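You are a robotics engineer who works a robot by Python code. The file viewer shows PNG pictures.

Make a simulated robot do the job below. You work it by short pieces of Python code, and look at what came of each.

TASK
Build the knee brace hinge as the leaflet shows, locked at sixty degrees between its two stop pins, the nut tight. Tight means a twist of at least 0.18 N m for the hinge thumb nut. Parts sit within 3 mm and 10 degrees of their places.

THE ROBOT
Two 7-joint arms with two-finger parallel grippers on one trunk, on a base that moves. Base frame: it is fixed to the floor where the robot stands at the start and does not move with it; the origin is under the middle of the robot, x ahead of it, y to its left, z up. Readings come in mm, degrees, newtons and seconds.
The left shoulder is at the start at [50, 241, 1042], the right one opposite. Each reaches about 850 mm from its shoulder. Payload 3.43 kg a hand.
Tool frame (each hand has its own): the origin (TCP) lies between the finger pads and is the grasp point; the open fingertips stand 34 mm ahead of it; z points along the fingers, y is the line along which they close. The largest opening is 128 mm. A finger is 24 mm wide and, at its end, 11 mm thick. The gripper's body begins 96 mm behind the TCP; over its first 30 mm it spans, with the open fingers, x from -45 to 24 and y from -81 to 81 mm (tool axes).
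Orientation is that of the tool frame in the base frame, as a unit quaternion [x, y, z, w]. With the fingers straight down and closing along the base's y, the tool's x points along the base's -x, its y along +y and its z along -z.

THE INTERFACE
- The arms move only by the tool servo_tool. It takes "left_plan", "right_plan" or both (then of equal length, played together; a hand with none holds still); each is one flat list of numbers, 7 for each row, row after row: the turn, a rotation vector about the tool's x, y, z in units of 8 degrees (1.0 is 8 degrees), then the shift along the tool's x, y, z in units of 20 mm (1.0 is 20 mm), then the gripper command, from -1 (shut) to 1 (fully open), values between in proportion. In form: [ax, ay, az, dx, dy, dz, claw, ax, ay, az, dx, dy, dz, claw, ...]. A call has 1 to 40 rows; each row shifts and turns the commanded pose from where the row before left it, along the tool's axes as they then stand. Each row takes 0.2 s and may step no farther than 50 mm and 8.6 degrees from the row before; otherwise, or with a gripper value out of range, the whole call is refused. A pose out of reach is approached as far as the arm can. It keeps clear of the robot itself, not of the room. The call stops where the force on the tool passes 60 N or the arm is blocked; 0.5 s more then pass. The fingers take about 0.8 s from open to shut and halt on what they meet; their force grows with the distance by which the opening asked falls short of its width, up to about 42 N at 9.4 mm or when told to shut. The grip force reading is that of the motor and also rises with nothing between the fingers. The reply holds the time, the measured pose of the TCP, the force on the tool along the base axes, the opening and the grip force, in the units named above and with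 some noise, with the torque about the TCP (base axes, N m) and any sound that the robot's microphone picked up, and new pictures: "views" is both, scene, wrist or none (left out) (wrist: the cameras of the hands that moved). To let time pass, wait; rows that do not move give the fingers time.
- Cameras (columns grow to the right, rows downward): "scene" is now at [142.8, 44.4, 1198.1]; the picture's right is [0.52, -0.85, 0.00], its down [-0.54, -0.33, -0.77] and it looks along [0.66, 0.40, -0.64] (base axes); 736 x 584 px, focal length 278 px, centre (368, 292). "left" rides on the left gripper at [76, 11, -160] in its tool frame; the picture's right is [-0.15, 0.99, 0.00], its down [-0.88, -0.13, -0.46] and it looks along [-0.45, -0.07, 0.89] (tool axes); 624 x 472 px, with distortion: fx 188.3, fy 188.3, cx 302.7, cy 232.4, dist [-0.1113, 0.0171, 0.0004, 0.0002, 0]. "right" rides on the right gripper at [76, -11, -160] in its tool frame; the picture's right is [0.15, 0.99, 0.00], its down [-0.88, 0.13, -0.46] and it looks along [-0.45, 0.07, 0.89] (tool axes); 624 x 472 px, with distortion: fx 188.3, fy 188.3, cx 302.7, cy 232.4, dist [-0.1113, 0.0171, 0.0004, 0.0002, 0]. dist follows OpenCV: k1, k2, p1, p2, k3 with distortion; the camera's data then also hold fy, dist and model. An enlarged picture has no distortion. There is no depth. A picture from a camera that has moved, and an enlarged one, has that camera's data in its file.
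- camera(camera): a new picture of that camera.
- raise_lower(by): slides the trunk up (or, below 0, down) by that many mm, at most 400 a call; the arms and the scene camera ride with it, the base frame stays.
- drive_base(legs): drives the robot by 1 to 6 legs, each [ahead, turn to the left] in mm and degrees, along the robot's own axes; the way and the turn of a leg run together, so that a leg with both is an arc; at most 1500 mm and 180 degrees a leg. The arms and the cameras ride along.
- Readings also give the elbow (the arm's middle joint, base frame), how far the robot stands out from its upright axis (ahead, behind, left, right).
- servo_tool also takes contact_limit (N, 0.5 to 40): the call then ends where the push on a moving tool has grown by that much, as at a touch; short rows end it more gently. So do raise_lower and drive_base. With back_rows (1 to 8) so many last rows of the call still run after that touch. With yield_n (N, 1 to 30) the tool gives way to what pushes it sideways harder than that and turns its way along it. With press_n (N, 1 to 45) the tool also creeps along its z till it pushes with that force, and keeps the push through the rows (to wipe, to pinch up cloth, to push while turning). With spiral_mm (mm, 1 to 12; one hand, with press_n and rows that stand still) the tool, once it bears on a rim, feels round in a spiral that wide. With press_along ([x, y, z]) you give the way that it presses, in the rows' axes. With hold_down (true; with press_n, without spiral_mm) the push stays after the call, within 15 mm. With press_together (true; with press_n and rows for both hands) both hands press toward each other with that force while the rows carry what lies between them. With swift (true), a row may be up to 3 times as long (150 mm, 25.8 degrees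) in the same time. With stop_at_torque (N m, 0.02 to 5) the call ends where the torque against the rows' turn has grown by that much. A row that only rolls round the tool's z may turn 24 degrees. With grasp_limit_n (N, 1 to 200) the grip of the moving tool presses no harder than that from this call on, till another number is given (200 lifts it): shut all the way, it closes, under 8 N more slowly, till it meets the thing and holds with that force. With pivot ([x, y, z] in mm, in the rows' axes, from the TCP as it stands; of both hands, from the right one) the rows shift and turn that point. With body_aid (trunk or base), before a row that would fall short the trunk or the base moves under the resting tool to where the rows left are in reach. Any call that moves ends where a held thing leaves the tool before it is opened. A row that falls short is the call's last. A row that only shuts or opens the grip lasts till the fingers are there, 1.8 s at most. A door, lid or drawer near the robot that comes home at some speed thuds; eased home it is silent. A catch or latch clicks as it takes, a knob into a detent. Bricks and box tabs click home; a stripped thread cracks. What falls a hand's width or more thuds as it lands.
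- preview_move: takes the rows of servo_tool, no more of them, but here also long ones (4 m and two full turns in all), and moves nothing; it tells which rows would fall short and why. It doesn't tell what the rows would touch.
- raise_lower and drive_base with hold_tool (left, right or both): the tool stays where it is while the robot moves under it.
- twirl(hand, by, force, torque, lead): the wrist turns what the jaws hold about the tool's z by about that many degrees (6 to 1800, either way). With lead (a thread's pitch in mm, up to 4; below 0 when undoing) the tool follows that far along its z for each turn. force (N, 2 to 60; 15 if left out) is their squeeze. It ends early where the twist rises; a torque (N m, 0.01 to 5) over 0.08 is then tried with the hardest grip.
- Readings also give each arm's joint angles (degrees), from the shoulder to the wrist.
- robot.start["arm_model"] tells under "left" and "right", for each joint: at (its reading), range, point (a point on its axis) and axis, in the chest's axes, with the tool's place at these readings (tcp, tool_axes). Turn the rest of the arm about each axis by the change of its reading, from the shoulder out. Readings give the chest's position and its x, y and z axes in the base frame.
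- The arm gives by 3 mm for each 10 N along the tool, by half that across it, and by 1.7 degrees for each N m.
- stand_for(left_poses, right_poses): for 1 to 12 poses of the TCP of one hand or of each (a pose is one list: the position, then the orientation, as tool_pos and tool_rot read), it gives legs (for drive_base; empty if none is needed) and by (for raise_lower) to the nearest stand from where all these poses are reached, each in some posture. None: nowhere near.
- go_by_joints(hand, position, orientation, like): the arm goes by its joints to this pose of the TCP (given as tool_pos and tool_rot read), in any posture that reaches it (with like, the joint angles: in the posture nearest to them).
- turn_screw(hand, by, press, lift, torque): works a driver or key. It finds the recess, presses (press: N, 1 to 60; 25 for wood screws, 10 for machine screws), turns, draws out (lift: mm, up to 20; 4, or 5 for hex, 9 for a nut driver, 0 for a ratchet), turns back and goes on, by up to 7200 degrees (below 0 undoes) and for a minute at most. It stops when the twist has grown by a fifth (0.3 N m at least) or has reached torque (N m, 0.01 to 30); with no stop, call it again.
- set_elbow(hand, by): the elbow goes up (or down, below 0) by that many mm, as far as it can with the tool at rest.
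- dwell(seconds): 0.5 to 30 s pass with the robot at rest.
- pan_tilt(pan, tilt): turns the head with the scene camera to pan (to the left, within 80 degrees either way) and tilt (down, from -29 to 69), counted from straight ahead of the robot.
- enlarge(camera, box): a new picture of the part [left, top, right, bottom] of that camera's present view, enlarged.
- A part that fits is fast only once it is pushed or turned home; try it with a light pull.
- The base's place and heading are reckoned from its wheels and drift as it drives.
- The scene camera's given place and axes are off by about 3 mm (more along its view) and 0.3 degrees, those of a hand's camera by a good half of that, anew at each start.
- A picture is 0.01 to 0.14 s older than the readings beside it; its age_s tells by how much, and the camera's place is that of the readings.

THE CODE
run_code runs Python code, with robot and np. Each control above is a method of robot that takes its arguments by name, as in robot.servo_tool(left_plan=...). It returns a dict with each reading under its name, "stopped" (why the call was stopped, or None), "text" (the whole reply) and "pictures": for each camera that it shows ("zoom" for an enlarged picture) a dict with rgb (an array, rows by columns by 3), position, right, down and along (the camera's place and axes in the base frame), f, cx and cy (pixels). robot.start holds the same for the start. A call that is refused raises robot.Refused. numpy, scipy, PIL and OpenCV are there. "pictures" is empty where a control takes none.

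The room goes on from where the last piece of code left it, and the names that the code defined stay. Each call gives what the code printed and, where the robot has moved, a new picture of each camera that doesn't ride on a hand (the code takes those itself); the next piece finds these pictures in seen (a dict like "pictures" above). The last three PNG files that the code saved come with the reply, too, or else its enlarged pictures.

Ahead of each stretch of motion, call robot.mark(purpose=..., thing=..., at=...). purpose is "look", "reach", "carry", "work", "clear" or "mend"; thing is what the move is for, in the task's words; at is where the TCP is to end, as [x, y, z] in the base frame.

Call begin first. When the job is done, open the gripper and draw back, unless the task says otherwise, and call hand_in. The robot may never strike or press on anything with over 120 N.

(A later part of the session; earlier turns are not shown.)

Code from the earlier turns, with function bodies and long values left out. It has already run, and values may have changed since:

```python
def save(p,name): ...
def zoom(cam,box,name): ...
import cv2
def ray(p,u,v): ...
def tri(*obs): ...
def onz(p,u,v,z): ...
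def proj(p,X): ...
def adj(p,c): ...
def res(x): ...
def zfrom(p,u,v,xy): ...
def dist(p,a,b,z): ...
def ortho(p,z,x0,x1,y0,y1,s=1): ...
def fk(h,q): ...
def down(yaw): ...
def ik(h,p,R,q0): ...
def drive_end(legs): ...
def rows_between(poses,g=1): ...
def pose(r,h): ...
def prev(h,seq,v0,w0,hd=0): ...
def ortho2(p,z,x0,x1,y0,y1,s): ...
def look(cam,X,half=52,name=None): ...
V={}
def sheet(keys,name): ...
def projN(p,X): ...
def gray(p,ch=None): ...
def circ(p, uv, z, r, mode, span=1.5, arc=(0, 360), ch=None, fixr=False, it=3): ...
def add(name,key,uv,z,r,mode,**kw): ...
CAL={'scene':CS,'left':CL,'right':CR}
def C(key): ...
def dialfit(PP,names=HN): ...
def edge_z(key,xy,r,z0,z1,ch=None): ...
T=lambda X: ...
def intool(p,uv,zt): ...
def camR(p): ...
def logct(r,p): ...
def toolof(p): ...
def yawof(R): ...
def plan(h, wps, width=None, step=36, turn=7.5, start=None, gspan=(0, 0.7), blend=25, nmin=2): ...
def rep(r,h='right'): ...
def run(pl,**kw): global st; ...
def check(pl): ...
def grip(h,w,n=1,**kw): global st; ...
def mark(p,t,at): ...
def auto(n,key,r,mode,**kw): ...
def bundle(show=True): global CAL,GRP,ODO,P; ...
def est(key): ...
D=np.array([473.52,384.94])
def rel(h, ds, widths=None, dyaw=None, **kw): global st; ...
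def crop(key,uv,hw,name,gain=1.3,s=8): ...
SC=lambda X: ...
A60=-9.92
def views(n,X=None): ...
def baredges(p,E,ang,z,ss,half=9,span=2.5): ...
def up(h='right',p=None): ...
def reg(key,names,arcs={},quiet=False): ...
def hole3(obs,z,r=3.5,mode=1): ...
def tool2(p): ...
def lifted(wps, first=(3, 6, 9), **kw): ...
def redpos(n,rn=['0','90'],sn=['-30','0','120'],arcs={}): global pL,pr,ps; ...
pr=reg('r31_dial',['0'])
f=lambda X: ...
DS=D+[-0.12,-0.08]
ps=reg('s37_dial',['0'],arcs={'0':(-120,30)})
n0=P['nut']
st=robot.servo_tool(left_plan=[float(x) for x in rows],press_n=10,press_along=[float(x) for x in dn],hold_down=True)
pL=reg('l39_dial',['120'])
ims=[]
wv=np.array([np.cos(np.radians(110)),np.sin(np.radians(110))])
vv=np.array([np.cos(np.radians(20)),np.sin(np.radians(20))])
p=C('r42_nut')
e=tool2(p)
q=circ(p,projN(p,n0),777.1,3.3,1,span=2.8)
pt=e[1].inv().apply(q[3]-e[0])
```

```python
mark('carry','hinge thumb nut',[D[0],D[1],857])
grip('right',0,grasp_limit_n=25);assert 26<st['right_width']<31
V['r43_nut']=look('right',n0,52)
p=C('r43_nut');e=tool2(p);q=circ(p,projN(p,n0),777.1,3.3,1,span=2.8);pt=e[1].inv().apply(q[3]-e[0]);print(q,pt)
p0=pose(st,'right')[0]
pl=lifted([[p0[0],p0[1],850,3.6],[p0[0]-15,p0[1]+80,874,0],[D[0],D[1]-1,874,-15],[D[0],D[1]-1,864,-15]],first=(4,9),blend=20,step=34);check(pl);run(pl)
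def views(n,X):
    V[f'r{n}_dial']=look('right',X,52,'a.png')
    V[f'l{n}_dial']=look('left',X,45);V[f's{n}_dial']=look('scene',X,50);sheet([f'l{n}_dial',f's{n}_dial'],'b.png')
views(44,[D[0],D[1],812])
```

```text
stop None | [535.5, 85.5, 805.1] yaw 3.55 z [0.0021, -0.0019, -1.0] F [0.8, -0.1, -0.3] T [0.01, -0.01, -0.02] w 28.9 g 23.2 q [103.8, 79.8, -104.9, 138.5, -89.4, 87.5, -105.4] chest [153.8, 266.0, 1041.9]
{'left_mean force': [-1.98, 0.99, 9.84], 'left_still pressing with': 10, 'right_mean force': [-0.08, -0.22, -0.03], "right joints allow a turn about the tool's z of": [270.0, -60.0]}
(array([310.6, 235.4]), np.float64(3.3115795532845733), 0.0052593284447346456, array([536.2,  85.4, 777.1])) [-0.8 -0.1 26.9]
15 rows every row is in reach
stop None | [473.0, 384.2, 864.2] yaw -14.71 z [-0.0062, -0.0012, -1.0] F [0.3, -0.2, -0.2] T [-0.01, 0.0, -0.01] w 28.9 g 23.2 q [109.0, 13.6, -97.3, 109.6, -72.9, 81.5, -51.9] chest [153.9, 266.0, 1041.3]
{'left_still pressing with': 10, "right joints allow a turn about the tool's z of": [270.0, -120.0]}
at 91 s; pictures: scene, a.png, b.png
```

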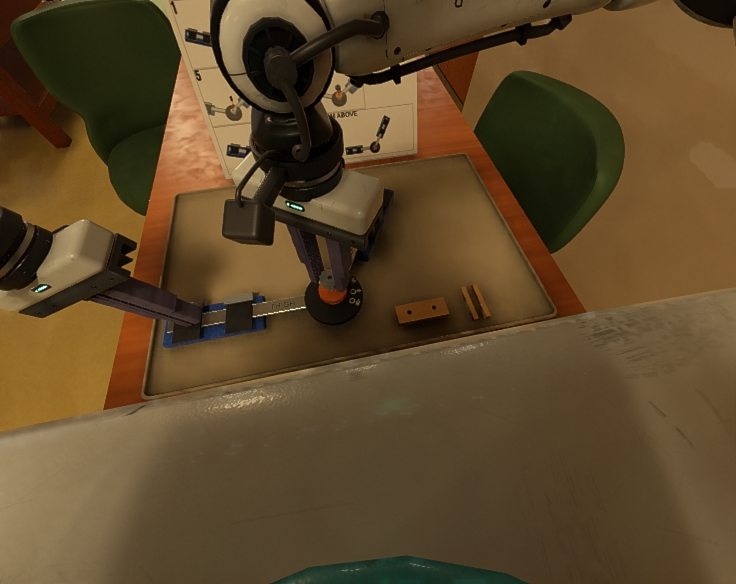

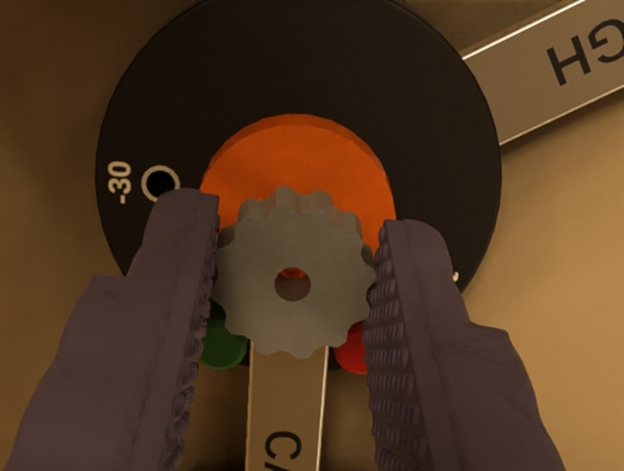

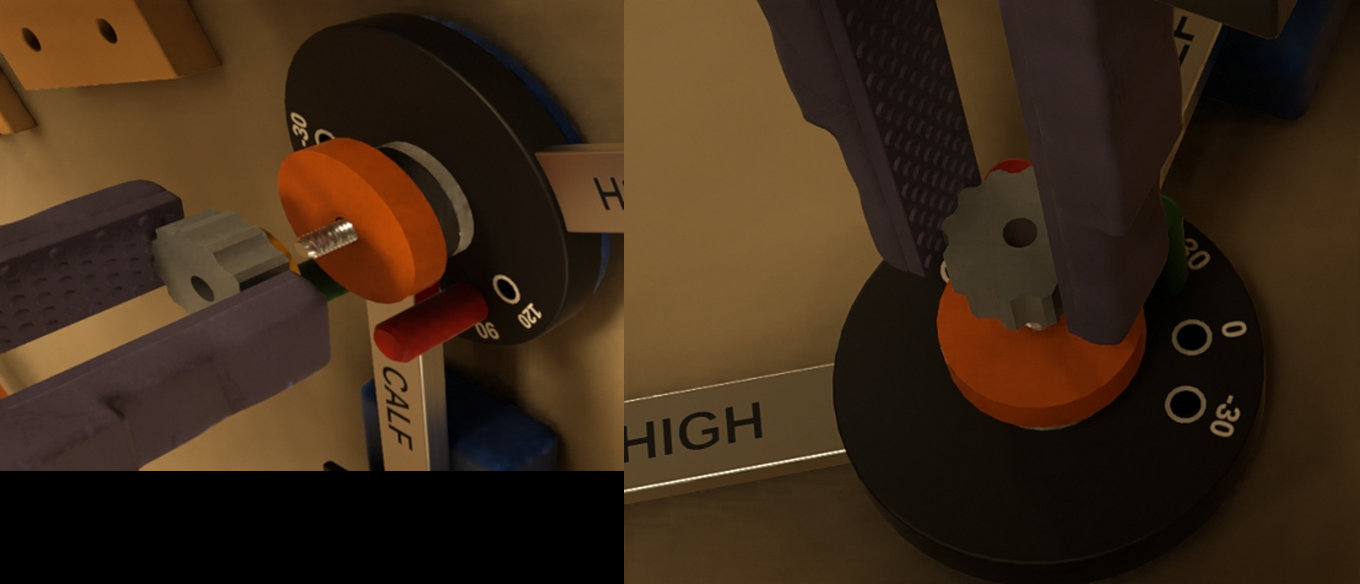

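```python
def nutpos(n,z,uvs=None,useR=True):
    global pr,ps,pL
    ps=reg(f's{n}_dial',['-30','0']);pL=reg(f'l{n}_dial',['120']);Xg=np.r_[DS,z];cams=[ps,pL]
    if useR: pr=reg(f'r{n}_dial',['-30'],arcs={'-30':(110,270)});cams.append(pr)
    return hole3([(p,projN(p,Xg) if uvs is None else uvs[i],1) for i,p in enumerate(cams)],z,r=3.3)
X=nutpos(44,835.5,[(396,233),(202,289),(292,284)])
print(projN(pL,np.r_[DS,815.2]),tool2(pr)[0],tool2(pr)[1].apply([0,0,1]).round(4).tolist(),tool2(pr)[1].inv().apply(X-tool2(pr)[0]))
crop('l44_dial',(260,255),110,'a.png',1.5,5);
```

```text
reg s44_dial [-0.08, 0.29, -0.0, 0.05] 0.0
reg l44_dial [-2.01, 1.86, -0.02, 0.01] 0.2
reg r44_dial [0.39, 2.21, -0.01, 0.0] 0.1
centre-D [-0.31, -0.81] z 837.88 err [0.22, 0.07, 0.26] [([-0.55, -0.89], np.float64(3.29), 0.03), ([-0.31, -0.92], np.float64(3.24), 0.04), ([-0.05, -0.72], np.float64(3.29), 0.0)]
[303.7 248.3] [473.2 384.6 864. ] [-0.007, -0.0012, -1.0] [-0.3 -0.4 26.2]
at 91 s; pictures: a.png
```

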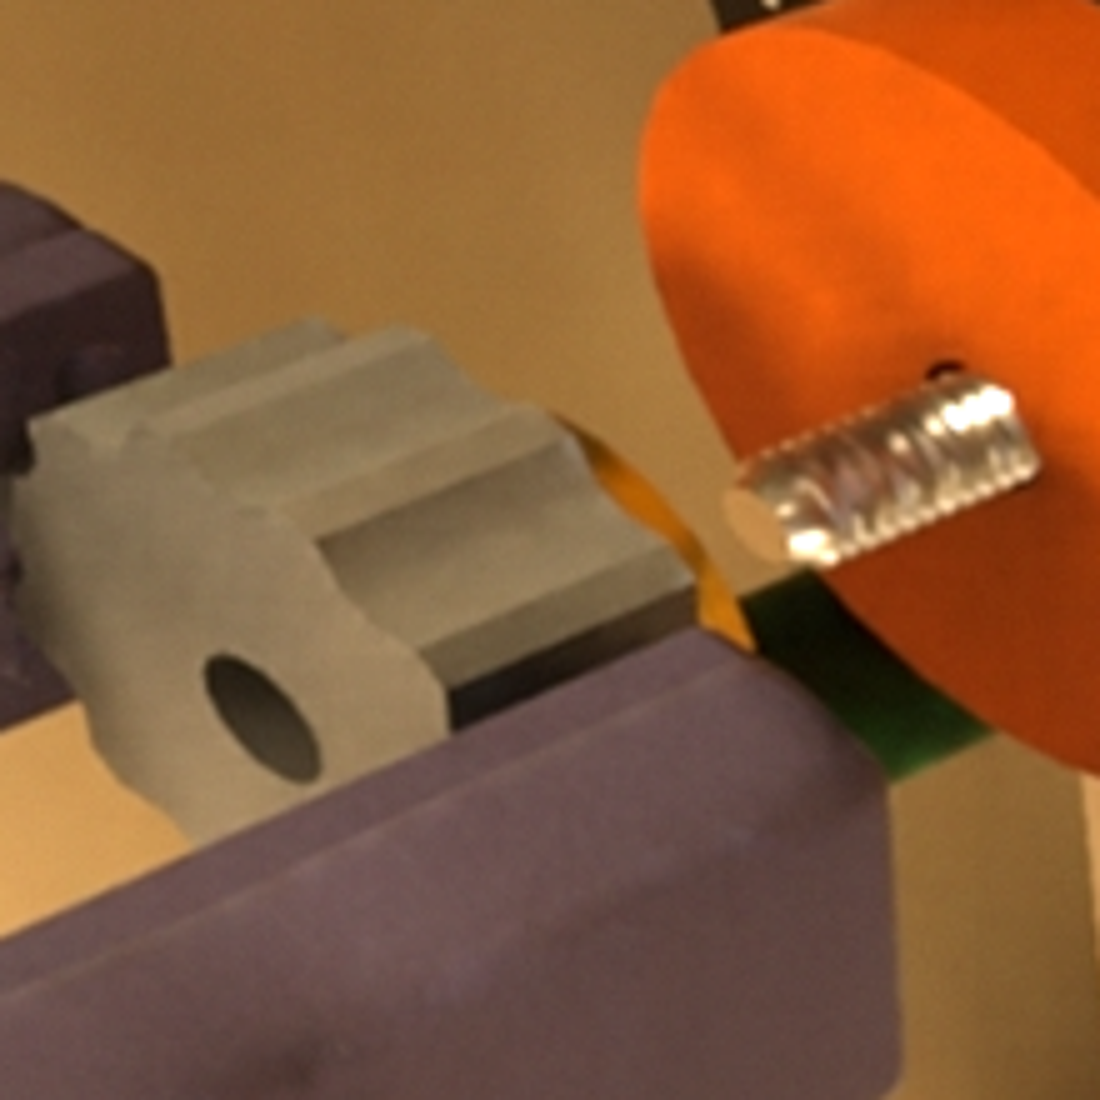

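```python
rel('right',[[0,0.5,-3],[0,0,-2.5],[0,0,-1.5],[0,0,-1],[0,0,-1],[0,0,-1],[0,0,-1],[0,0,-1],[0,0,-1],[0,0,-1]],contact_limit=4)
views(45,[D[0],D[1],812]);X=nutpos(45,837.6-(864.2-st['right_tool_pos'][2]),useR=False)
```

```text
stop None | [473.0, 384.6, 851.0] yaw -14.7 z [-0.004, 0.0005, -1.0] F [0.7, 1.6, 1.4] T [0.03, 0.02, 0.0] w 28.9 g 22.9 q [107.7, 13.3, -98.6, 110.1, -74.8, 80.2, -51.3] chest [153.8, 266.1, 1041.4]
{'left_still pressing with': 10, "right joints allow a turn about the tool's z of": [270.0, -120.0]}
reg s45_dial [0.27, 0.41, -0.04, 0.18] 0.3
reg l45_dial [-2.03, 2.29, -0.02, 0.02] 0.2
centre-D [-0.38, -0.26] z 823.29 err [0.02, 0.02] [([-0.4, -0.27], np.float64(3.3), 0.03), ([-0.36, -0.27], np.float64(3.24), 0.04)]
at 93 s; pictures: scene, a.png, b.png
```

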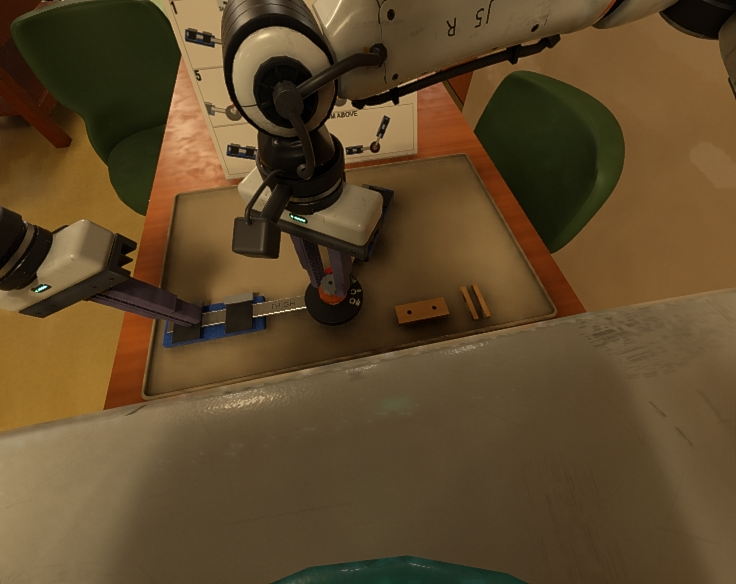

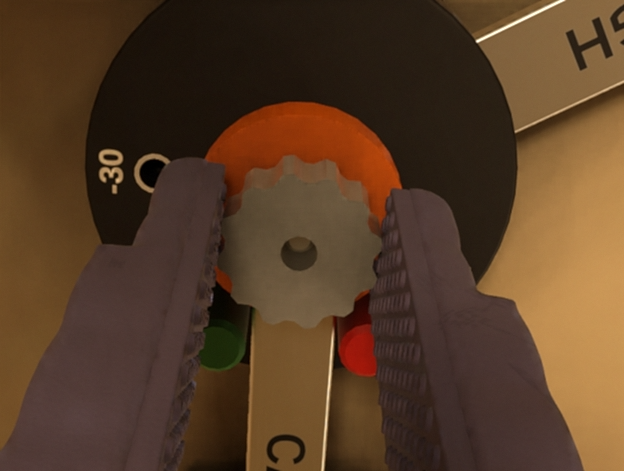

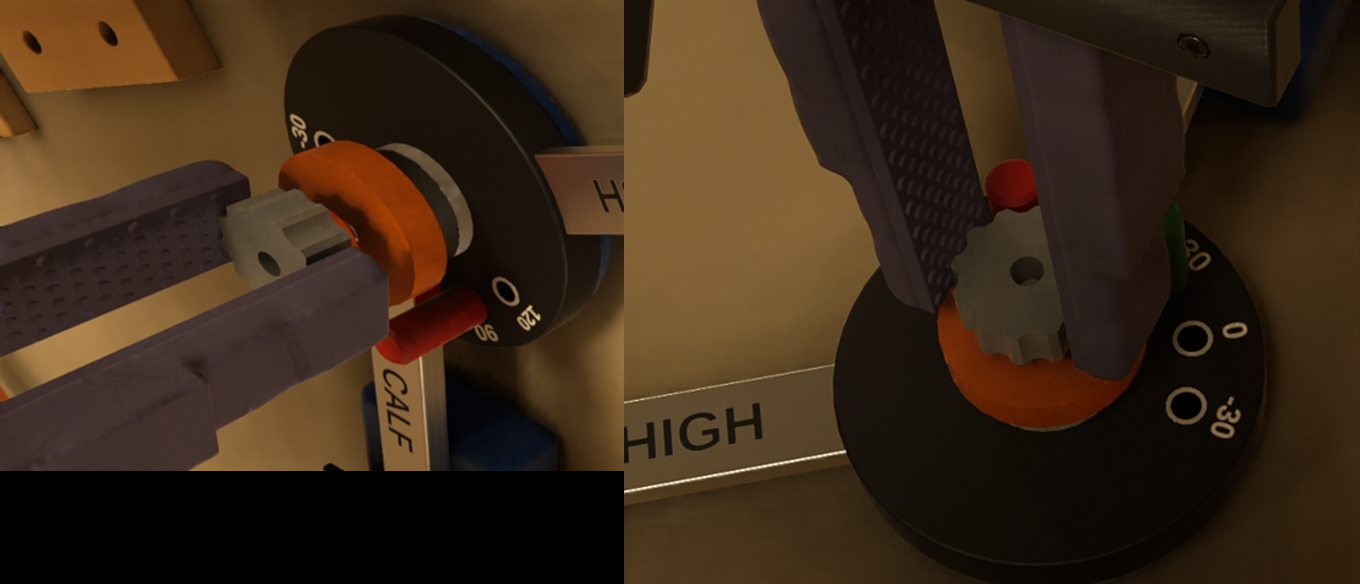

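```python
mark('work','hinge thumb nut',[D[0],D[1],847])
rows=[0,0,0,0,0,0.5/20,-1]+sum([[0,0,a/8,0,0,a/360/20,-1] for a in [8,16]+[23]*9+[14,6]],[])
t=robot.preview_move(right_plan=rows)['text'];print(t);assert 'every row' in t
st=robot.servo_tool(right_plan=rows,press_n=3,stop_at_torque=0.15);rep(st);rep(st,'left')
views(46,[D[0],D[1],812])
```

```text
every row is in reach
stop None | [471.5, 383.7, 849.6] yaw 94.13 z [-0.0044, 0.0041, -1.0] F [1.3, 0.9, 3.9] T [0.07, 0.12, 0.03] w 28.9 g 22.6 q [143.2, -3.8, -132.0, 110.4, -34.1, 46.1, 173.7] chest [153.8, 266.0, 1041.3]
{'left_still pressing with': 10, "right joints allow a turn about the tool's z of": [20.0, -360.0]}
stop None | [401.0, 592.0, 821.1] yaw 20.14 z [0.1208, -0.3205, -0.9395] F [-1.2, -0.2, 9.5] T [0.01, 0.03, -0.01] w 3.5 g 0.0 q [-34.1, 119.9, 24.8, 129.1, -61.9, 50.2, -137.0] chest [153.8, 266.0, 1041.3]
{'left_still pressing with': 10, "right joints allow a turn about the tool's z of": [20.0, -360.0]}
at 96 s; pictures: scene, a.png, b.png
```

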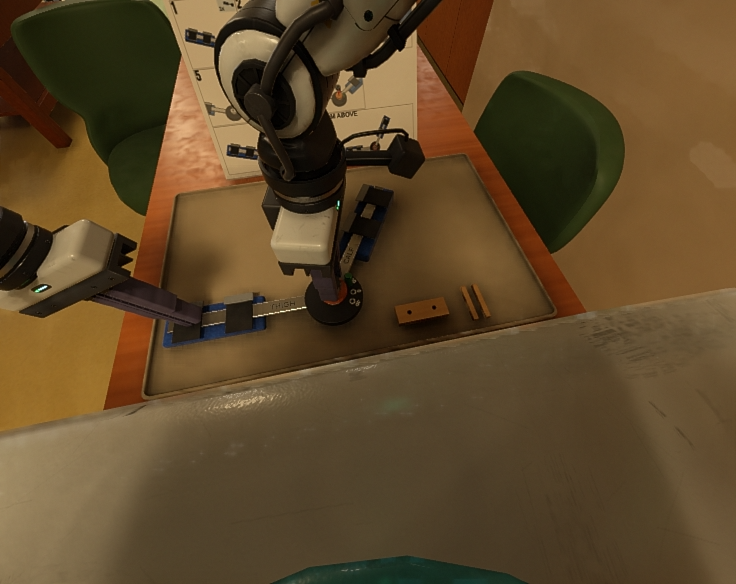

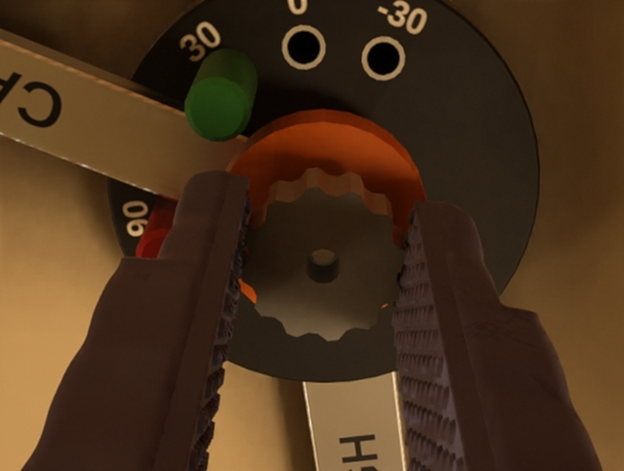

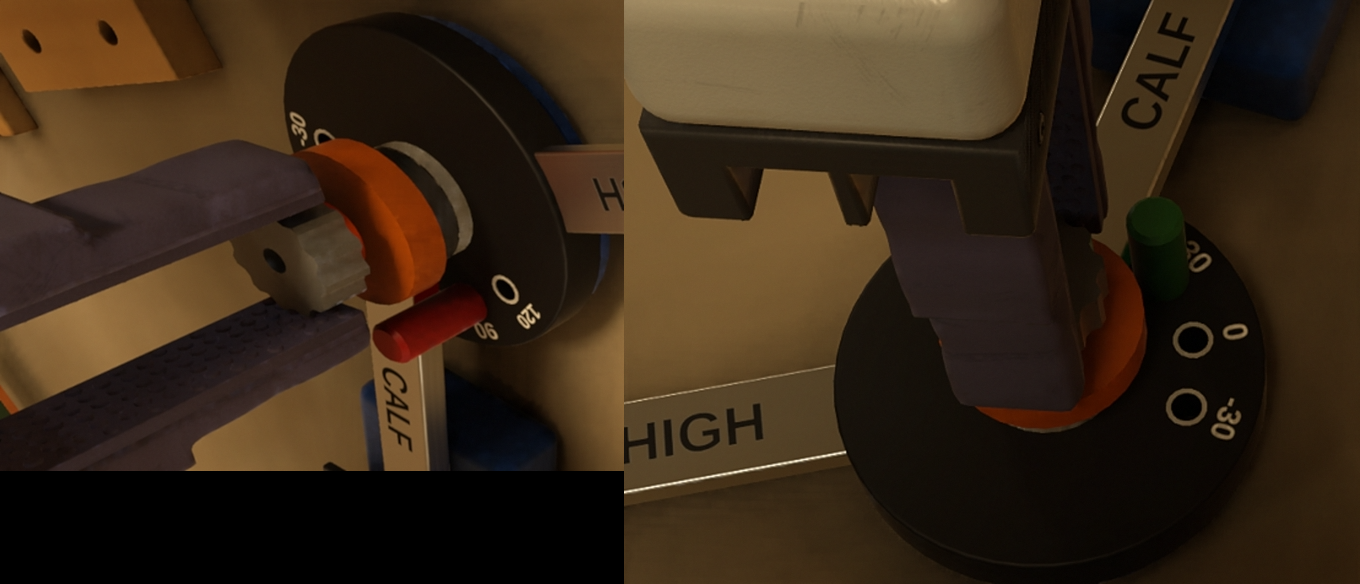

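```python
def nutz(n,uv):
    p=reg(f'l{n}_dial',['120'],quiet=True);z=zfrom(p,*uv,DS)[2];q=circ(p,uv,z,3.25,2);return zfrom(p,*q[0],DS)
print(nutz(45,(269,264)),nutz(46,(275,261)))
st=robot.twirl(hand='right',by=1800,force=15,torque=0.3,lead=1.0);rep(st);rep(st,'left');print(st['text'])
views(47,[D[0],D[1],812])
```

```text
[473.1 384.7 823.3] [473.4 384.9 822.1]
stop the twist at the wrist rose to the torque asked for | [470.7, 384.0, 846.8] yaw 156.68 z [-0.0126, -0.0015, -0.9999] F [-0.5, 0.0, 0.5] T [0.0, -0.03, -0.01] w 44.7 g 0.0 q [128.4, 6.2, -118.9, 109.9, -55.8, 59.2, 126.8] chest [153.9, 266.0, 1041.4]
{'left_mean force': [0.31, -0.58, 9.63], 'left_still pressing with': 10, 'right_mean force': [0.0, 0.52, -0.83], 'fingers rolled': 1195.0, 'strokes': 9}
stop the twist at the wrist rose to the torque asked for | [401.4, 592.6, 821.2] yaw 20.16 z [0.1213, -0.3226, -0.9387] F [0.0, -0.5, 9.3] T [0.02, 0.02, 0.0] w 3.4 g 0.0 q [-34.0, 119.6, 24.7, 129.1, -62.0, 50.1, -137.1] chest [153.9, 266.0, 1041.4]
{'left_mean force': [0.31, -0.58, 9.63], 'left_still pressing with': 10, 'right_mean force': [0.0, 0.52, -0.83], 'fingers rolled': 1195.0, 'strokes': 9}
clock: 157.7
left_tool_pos: [401.4, 592.6, 821.2]
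left_tool_rot: [-0.172, 0.969, -0.172, 0.032]
left_force: [0.0, -0.5, 9.3]
left_mean force: [0.31, -0.58, 9.63]
left_still pressing with: 10
left_ft_torque: [0.02, 0.02, 0.0]
left_width: 3.4
left_grip_force: 0.0
left_joint angles: [-34.0, 119.6, 24.7, 129.1, -62.0, 50.1, -137.1]
left_elbow: [128.2, 792.8, 1165.1]
right_tool_pos: [470.7, 384.0, 846.8]
right_tool_rot: [0.979, -0.202, -0.006, 0.002]
right_force: [-0.5, 0.0, 0.5]
right_mean force: [0.0, 0.52, -0.83]
right_ft_torque: [0.0, -0.03, -0.01]
right_width: 44.7
right_grip_force: 0.0
right_joint angles: [128.4, 6.2, -118.9, 109.9, -55.8, 59.2, 126.8]
right_elbow: [522.5, 124.9, 1227.4]
trunk travel left (down, up): [-213.0, 188.0]
robot x, y, heading: [153.7, 263.4, 19.9]
stands out: [428.0, 280.0, 580.0, 324.0]
chest position: [153.9, 266.0, 1041.4]
chest axes: [[0.9408, 0.3391, 0.0006], [-0.3391, 0.9408, 0.0004], [-0.0004, -0.0006, 1.0]]
head pan, tilt: [-12.0, 62.0]
fingers rolled: 1195.0
strokes: 9
stopped: the twist at the wrist rose to the torque asked for
at 158 s; pictures: scene, a.png, b.png
```

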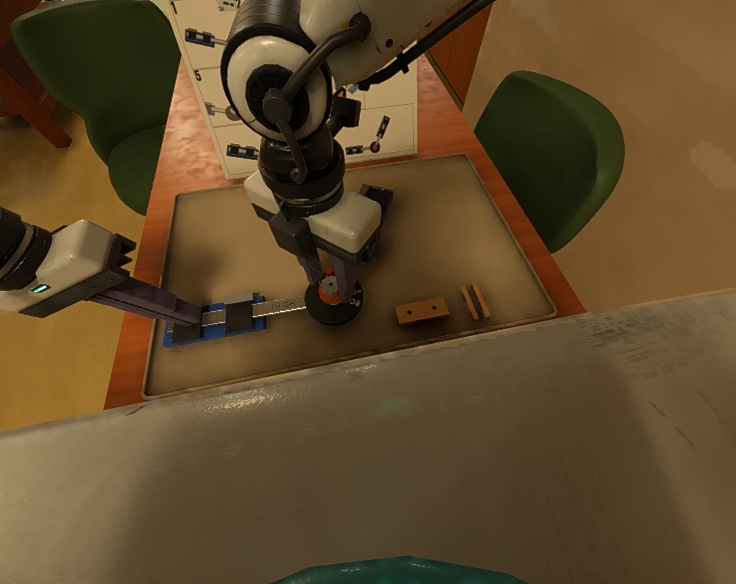

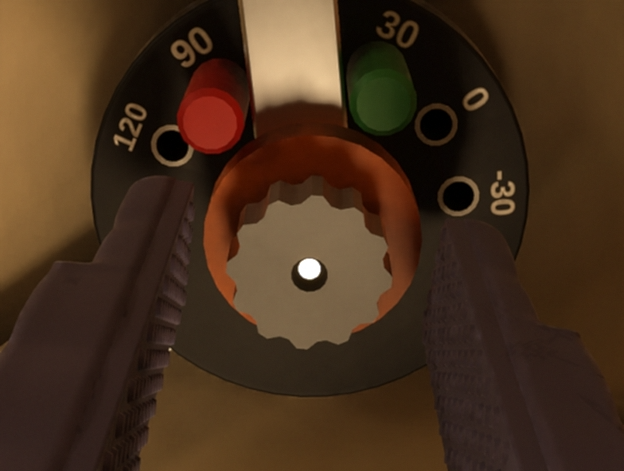

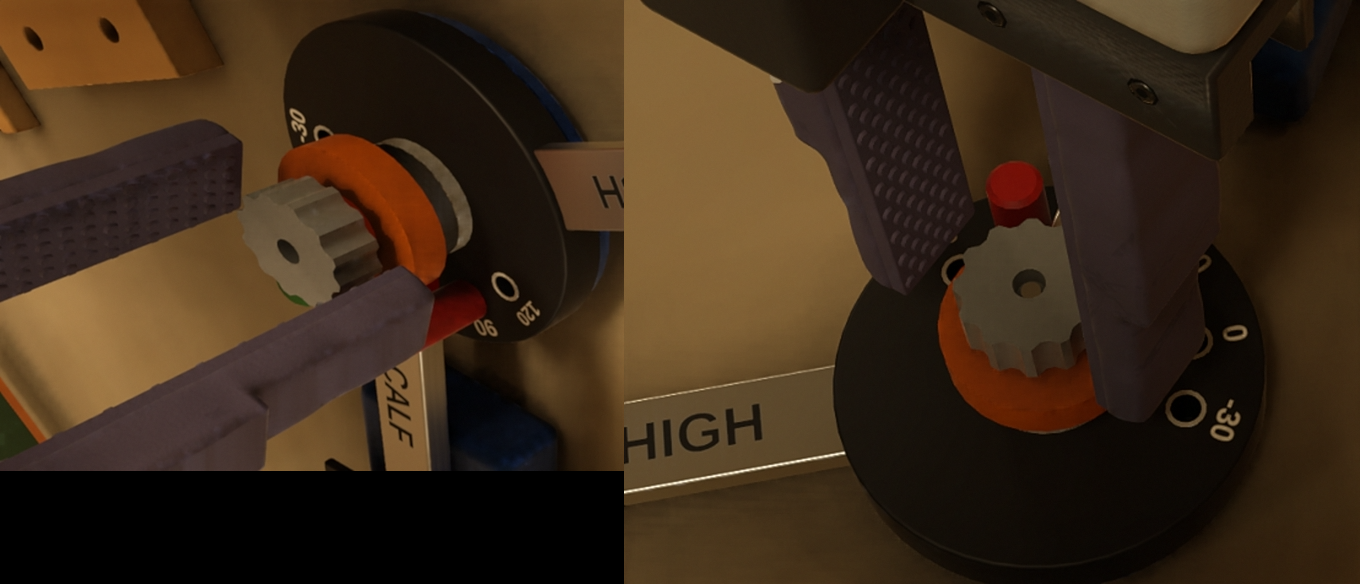

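```python
print('nut top',nutz(47,(288,251)))
pr=reg('r47_dial',['-30','0']);ps=reg('s47_dial',['-30']);pL=reg('l47_dial',['120'])
print('fingertips z',tool2(pr)[0][2]-34)
print('red top',tri((pr,211,123),(ps,391,182)),'green',onz(pr,384,102,807),P['30'])
print(baredges(pr,np.r_[D,795],A60,795,[42,48,54]).round(2).tolist())
p39=reg('l39_dial',['120']);s39=reg('s39_dial',['-30','0'])
for z in (803,803.8,804.6): print(z,[circ(p,projN(p,np.r_[D,z]),z,21,-1,ch=[1,-1.3,0],arc=a,fixr=True)[3][:2]-D for p,a in ((p39,(240,330)),(s39,(-40,90)))])
crop('l47_dial',(350,235),125,'a.png',1.6,4);
```

```text
nut top [473.2 384.7 818.7]
reg r47_dial [5.32, -1.08, -0.04, 0.64] 1.5
reg s47_dial [0.94, 0.6, 0.0, 0.0] 0.0
reg l47_dial [-1.72, 3.67, -0.02, 0.02] 0.3
fingertips z 811.4889274477918
red top (array([502.2, 395.3, 809.2]), array([0.3, 0.3])) green [497.6 364.9 807. ] [497.4 365.  782.7]
[[42.0, 0.43, 16.45], [48.0, 0.1, 16.4], [54.0, -0.42, 16.15]]
reg l39_dial [-2.13, 2.02, -0.02, 0.02] 0.2
reg s39_dial [-0.08, 0.23, -0.02, 0.05] 0.1
803 [array([ 1. , -2.6]), array([ 0.7, -0.4])]
803.8 [array([ 0.5, -1.4]), array([ 0.2, -0.6])]
804.6 [array([-0.4, -0. ]), array([-0.2, -0.8])]
at 158 s; pictures: a.png
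```

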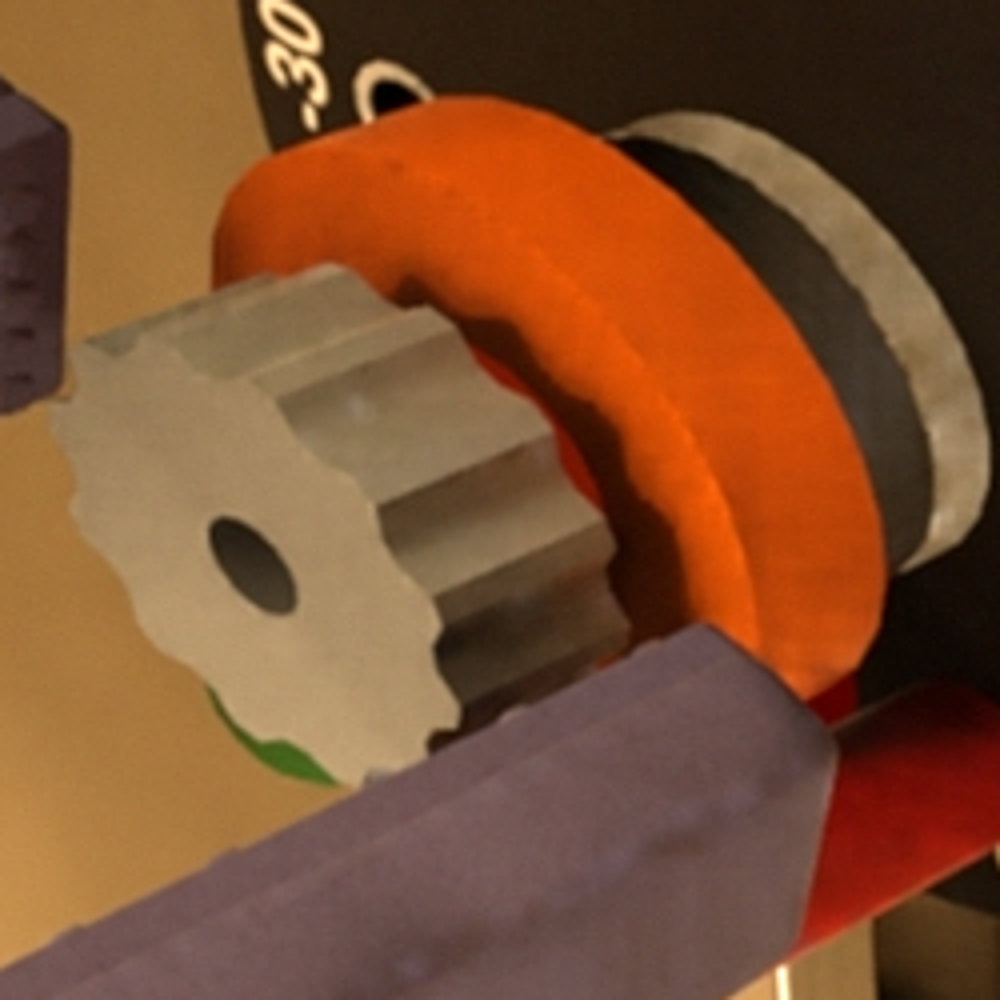

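```python
r0,rR=pose(st,'right');l0,lR=pose(st,'left');rp=[(r0,rR)];lp=[(l0,lR)];n=7
for i in range(1,n+1):
    k=i/n;k=k*k*(3-2*k);k2=max(0,(k-0.2)/0.8)
    rp.append((r0+[35*k2,-90*k2,120*k],rR,(44.7+(128-44.7)*k2)/64-1))
    lp.append((l0+[-20*k2,30*k2,120*k],lR,(4+124*k2)/64-1))
a,b=rows_between(lp),rows_between(rp);t=robot.preview_move(left_plan=a,right_plan=b)['text'];print(t);assert 'every row' in t
mark('clear','knee brace hinge',rp[-1][0])
st=robot.servo_tool(left_plan=a,right_plan=b);rep(st);rep(st,'left')
V['s48_dial']=look('scene',[D[0]+8,D[1],800],50);V['l48_dial']=look('left',[D[0]+8,D[1],800],45);V['r48_dial']=look('right',[D[0]+8,D[1],800],52)
sheet(['l48_dial','s48_dial','r48_dial'],'a.png');V['s48_all']=zoom('scene',[150,110,450,360],'b.png')
```

```text
every row is in reach
stop None | [506.9, 293.4, 966.6] yaw 157.4 z [-0.009, -0.0043, -1.0] F [-0.7, -0.1, -0.2] T [0.01, -0.03, 0.0] w 127.7 g 0.1 q [140.3, 27.9, -113.9, 114.0, -47.7, 78.0, 114.3] chest [154.2, 267.1, 1041.1]
{"left joints allow a turn about the tool's z of": [30.0, -340.0], "right joints allow a turn about the tool's z of": [90.0, -300.0]}
stop None | [380.1, 622.2, 938.4] yaw 19.76 z [0.1172, -0.329, -0.937] F [0.7, 0.3, 0.0] T [-0.01, 0.0, 0.03] w 128.0 g 0.0 q [-13.6, 112.0, 27.9, 123.9, -49.6, 75.3, -140.7] chest [154.2, 267.1, 1041.1]
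{"left joints allow a turn about the tool's z of": [30.0, -340.0], "right joints allow a turn about the tool's z of": [90.0, -300.0]}
at 160 s; pictures: scene, a.png, b.png
```

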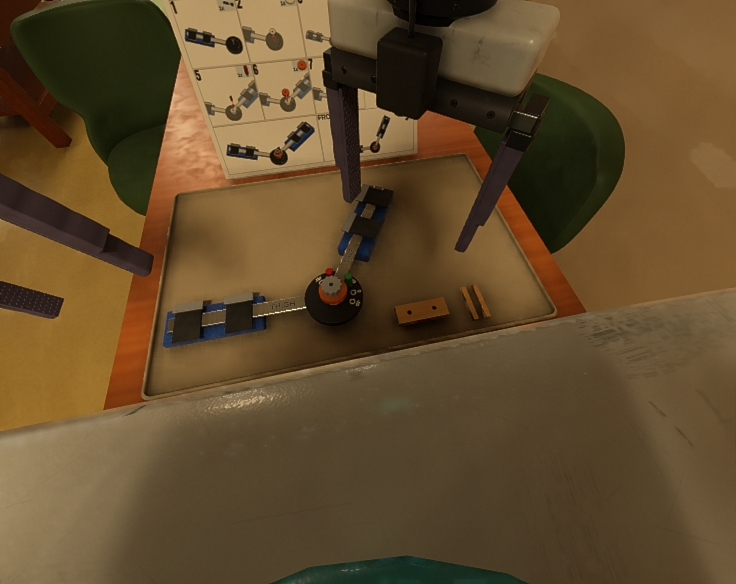

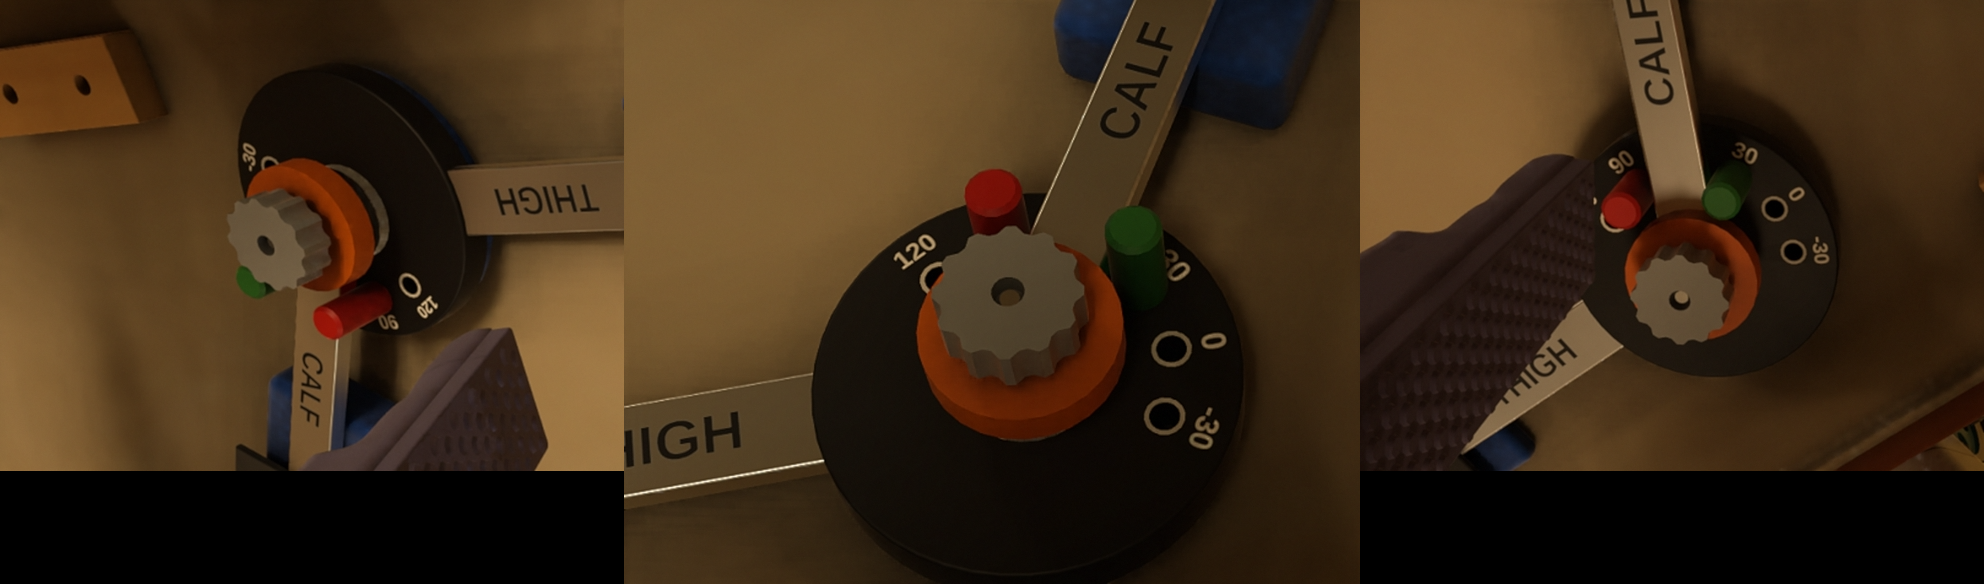

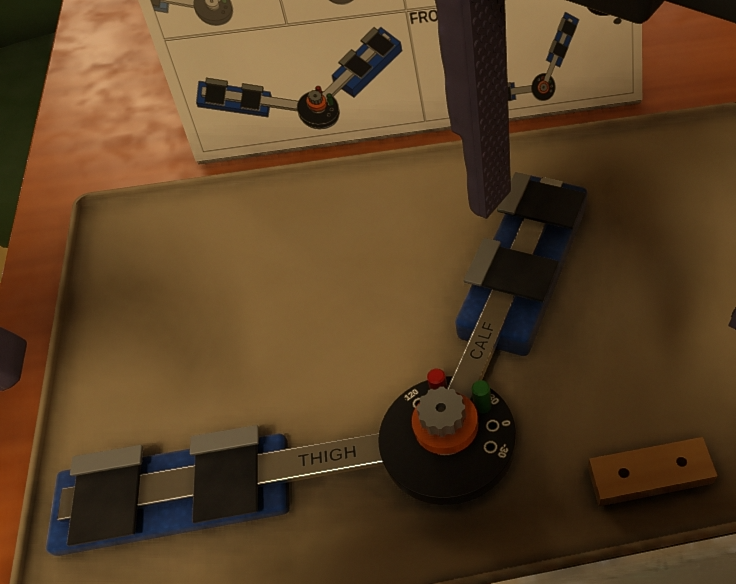

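```python
ps=reg('s48_dial',['-30','0']);pL=reg('l48_dial',['120']);pr=reg('r48_dial',['-30','0'])
print('red',tri((ps,369,191),(pL,327,321),(pr,261,211)),P['90'])
print('green',tri((ps,510,229),(pr,360,201)),P['30'])
print('nut',tri((ps,384,291),(pL,266,245),(pr,319,300)))
pa=adj(V['s48_all'],CAL['scene']);c=onz(pa,441,407,818.7);a=onz(pa,552,180,795)-c;b=c-onz(pa,60,504,780.5)
print('angle',np.degrees(np.arctan2(a[1],a[0])-np.arctan2(b[1],b[0])))
```

```text
reg s48_dial [0.68, 0.55, -0.04, 0.38] 0.6
reg l48_dial [-2.11, 3.38, -0.02, 0.02] 0.3
reg r48_dial [5.74, -0.13, 0.18, 0.41] 1.3
red (array([502.1, 395.6, 807.6]), array([0.4, 0.5, 0.1])) [502.7 395.6 782.7]
green (array([497.8, 364.9, 807.8]), array([0.2, 0.2])) [497.4 365.  782.7]
nut (array([473.5, 384.9, 818.3]), array([0.1, 0.2, 0.2]))
angle 60.579735209835256
at 160 s; pictures: none, as the robot has not moved
```

Request:
hand_in()

```text
Handed in.
```

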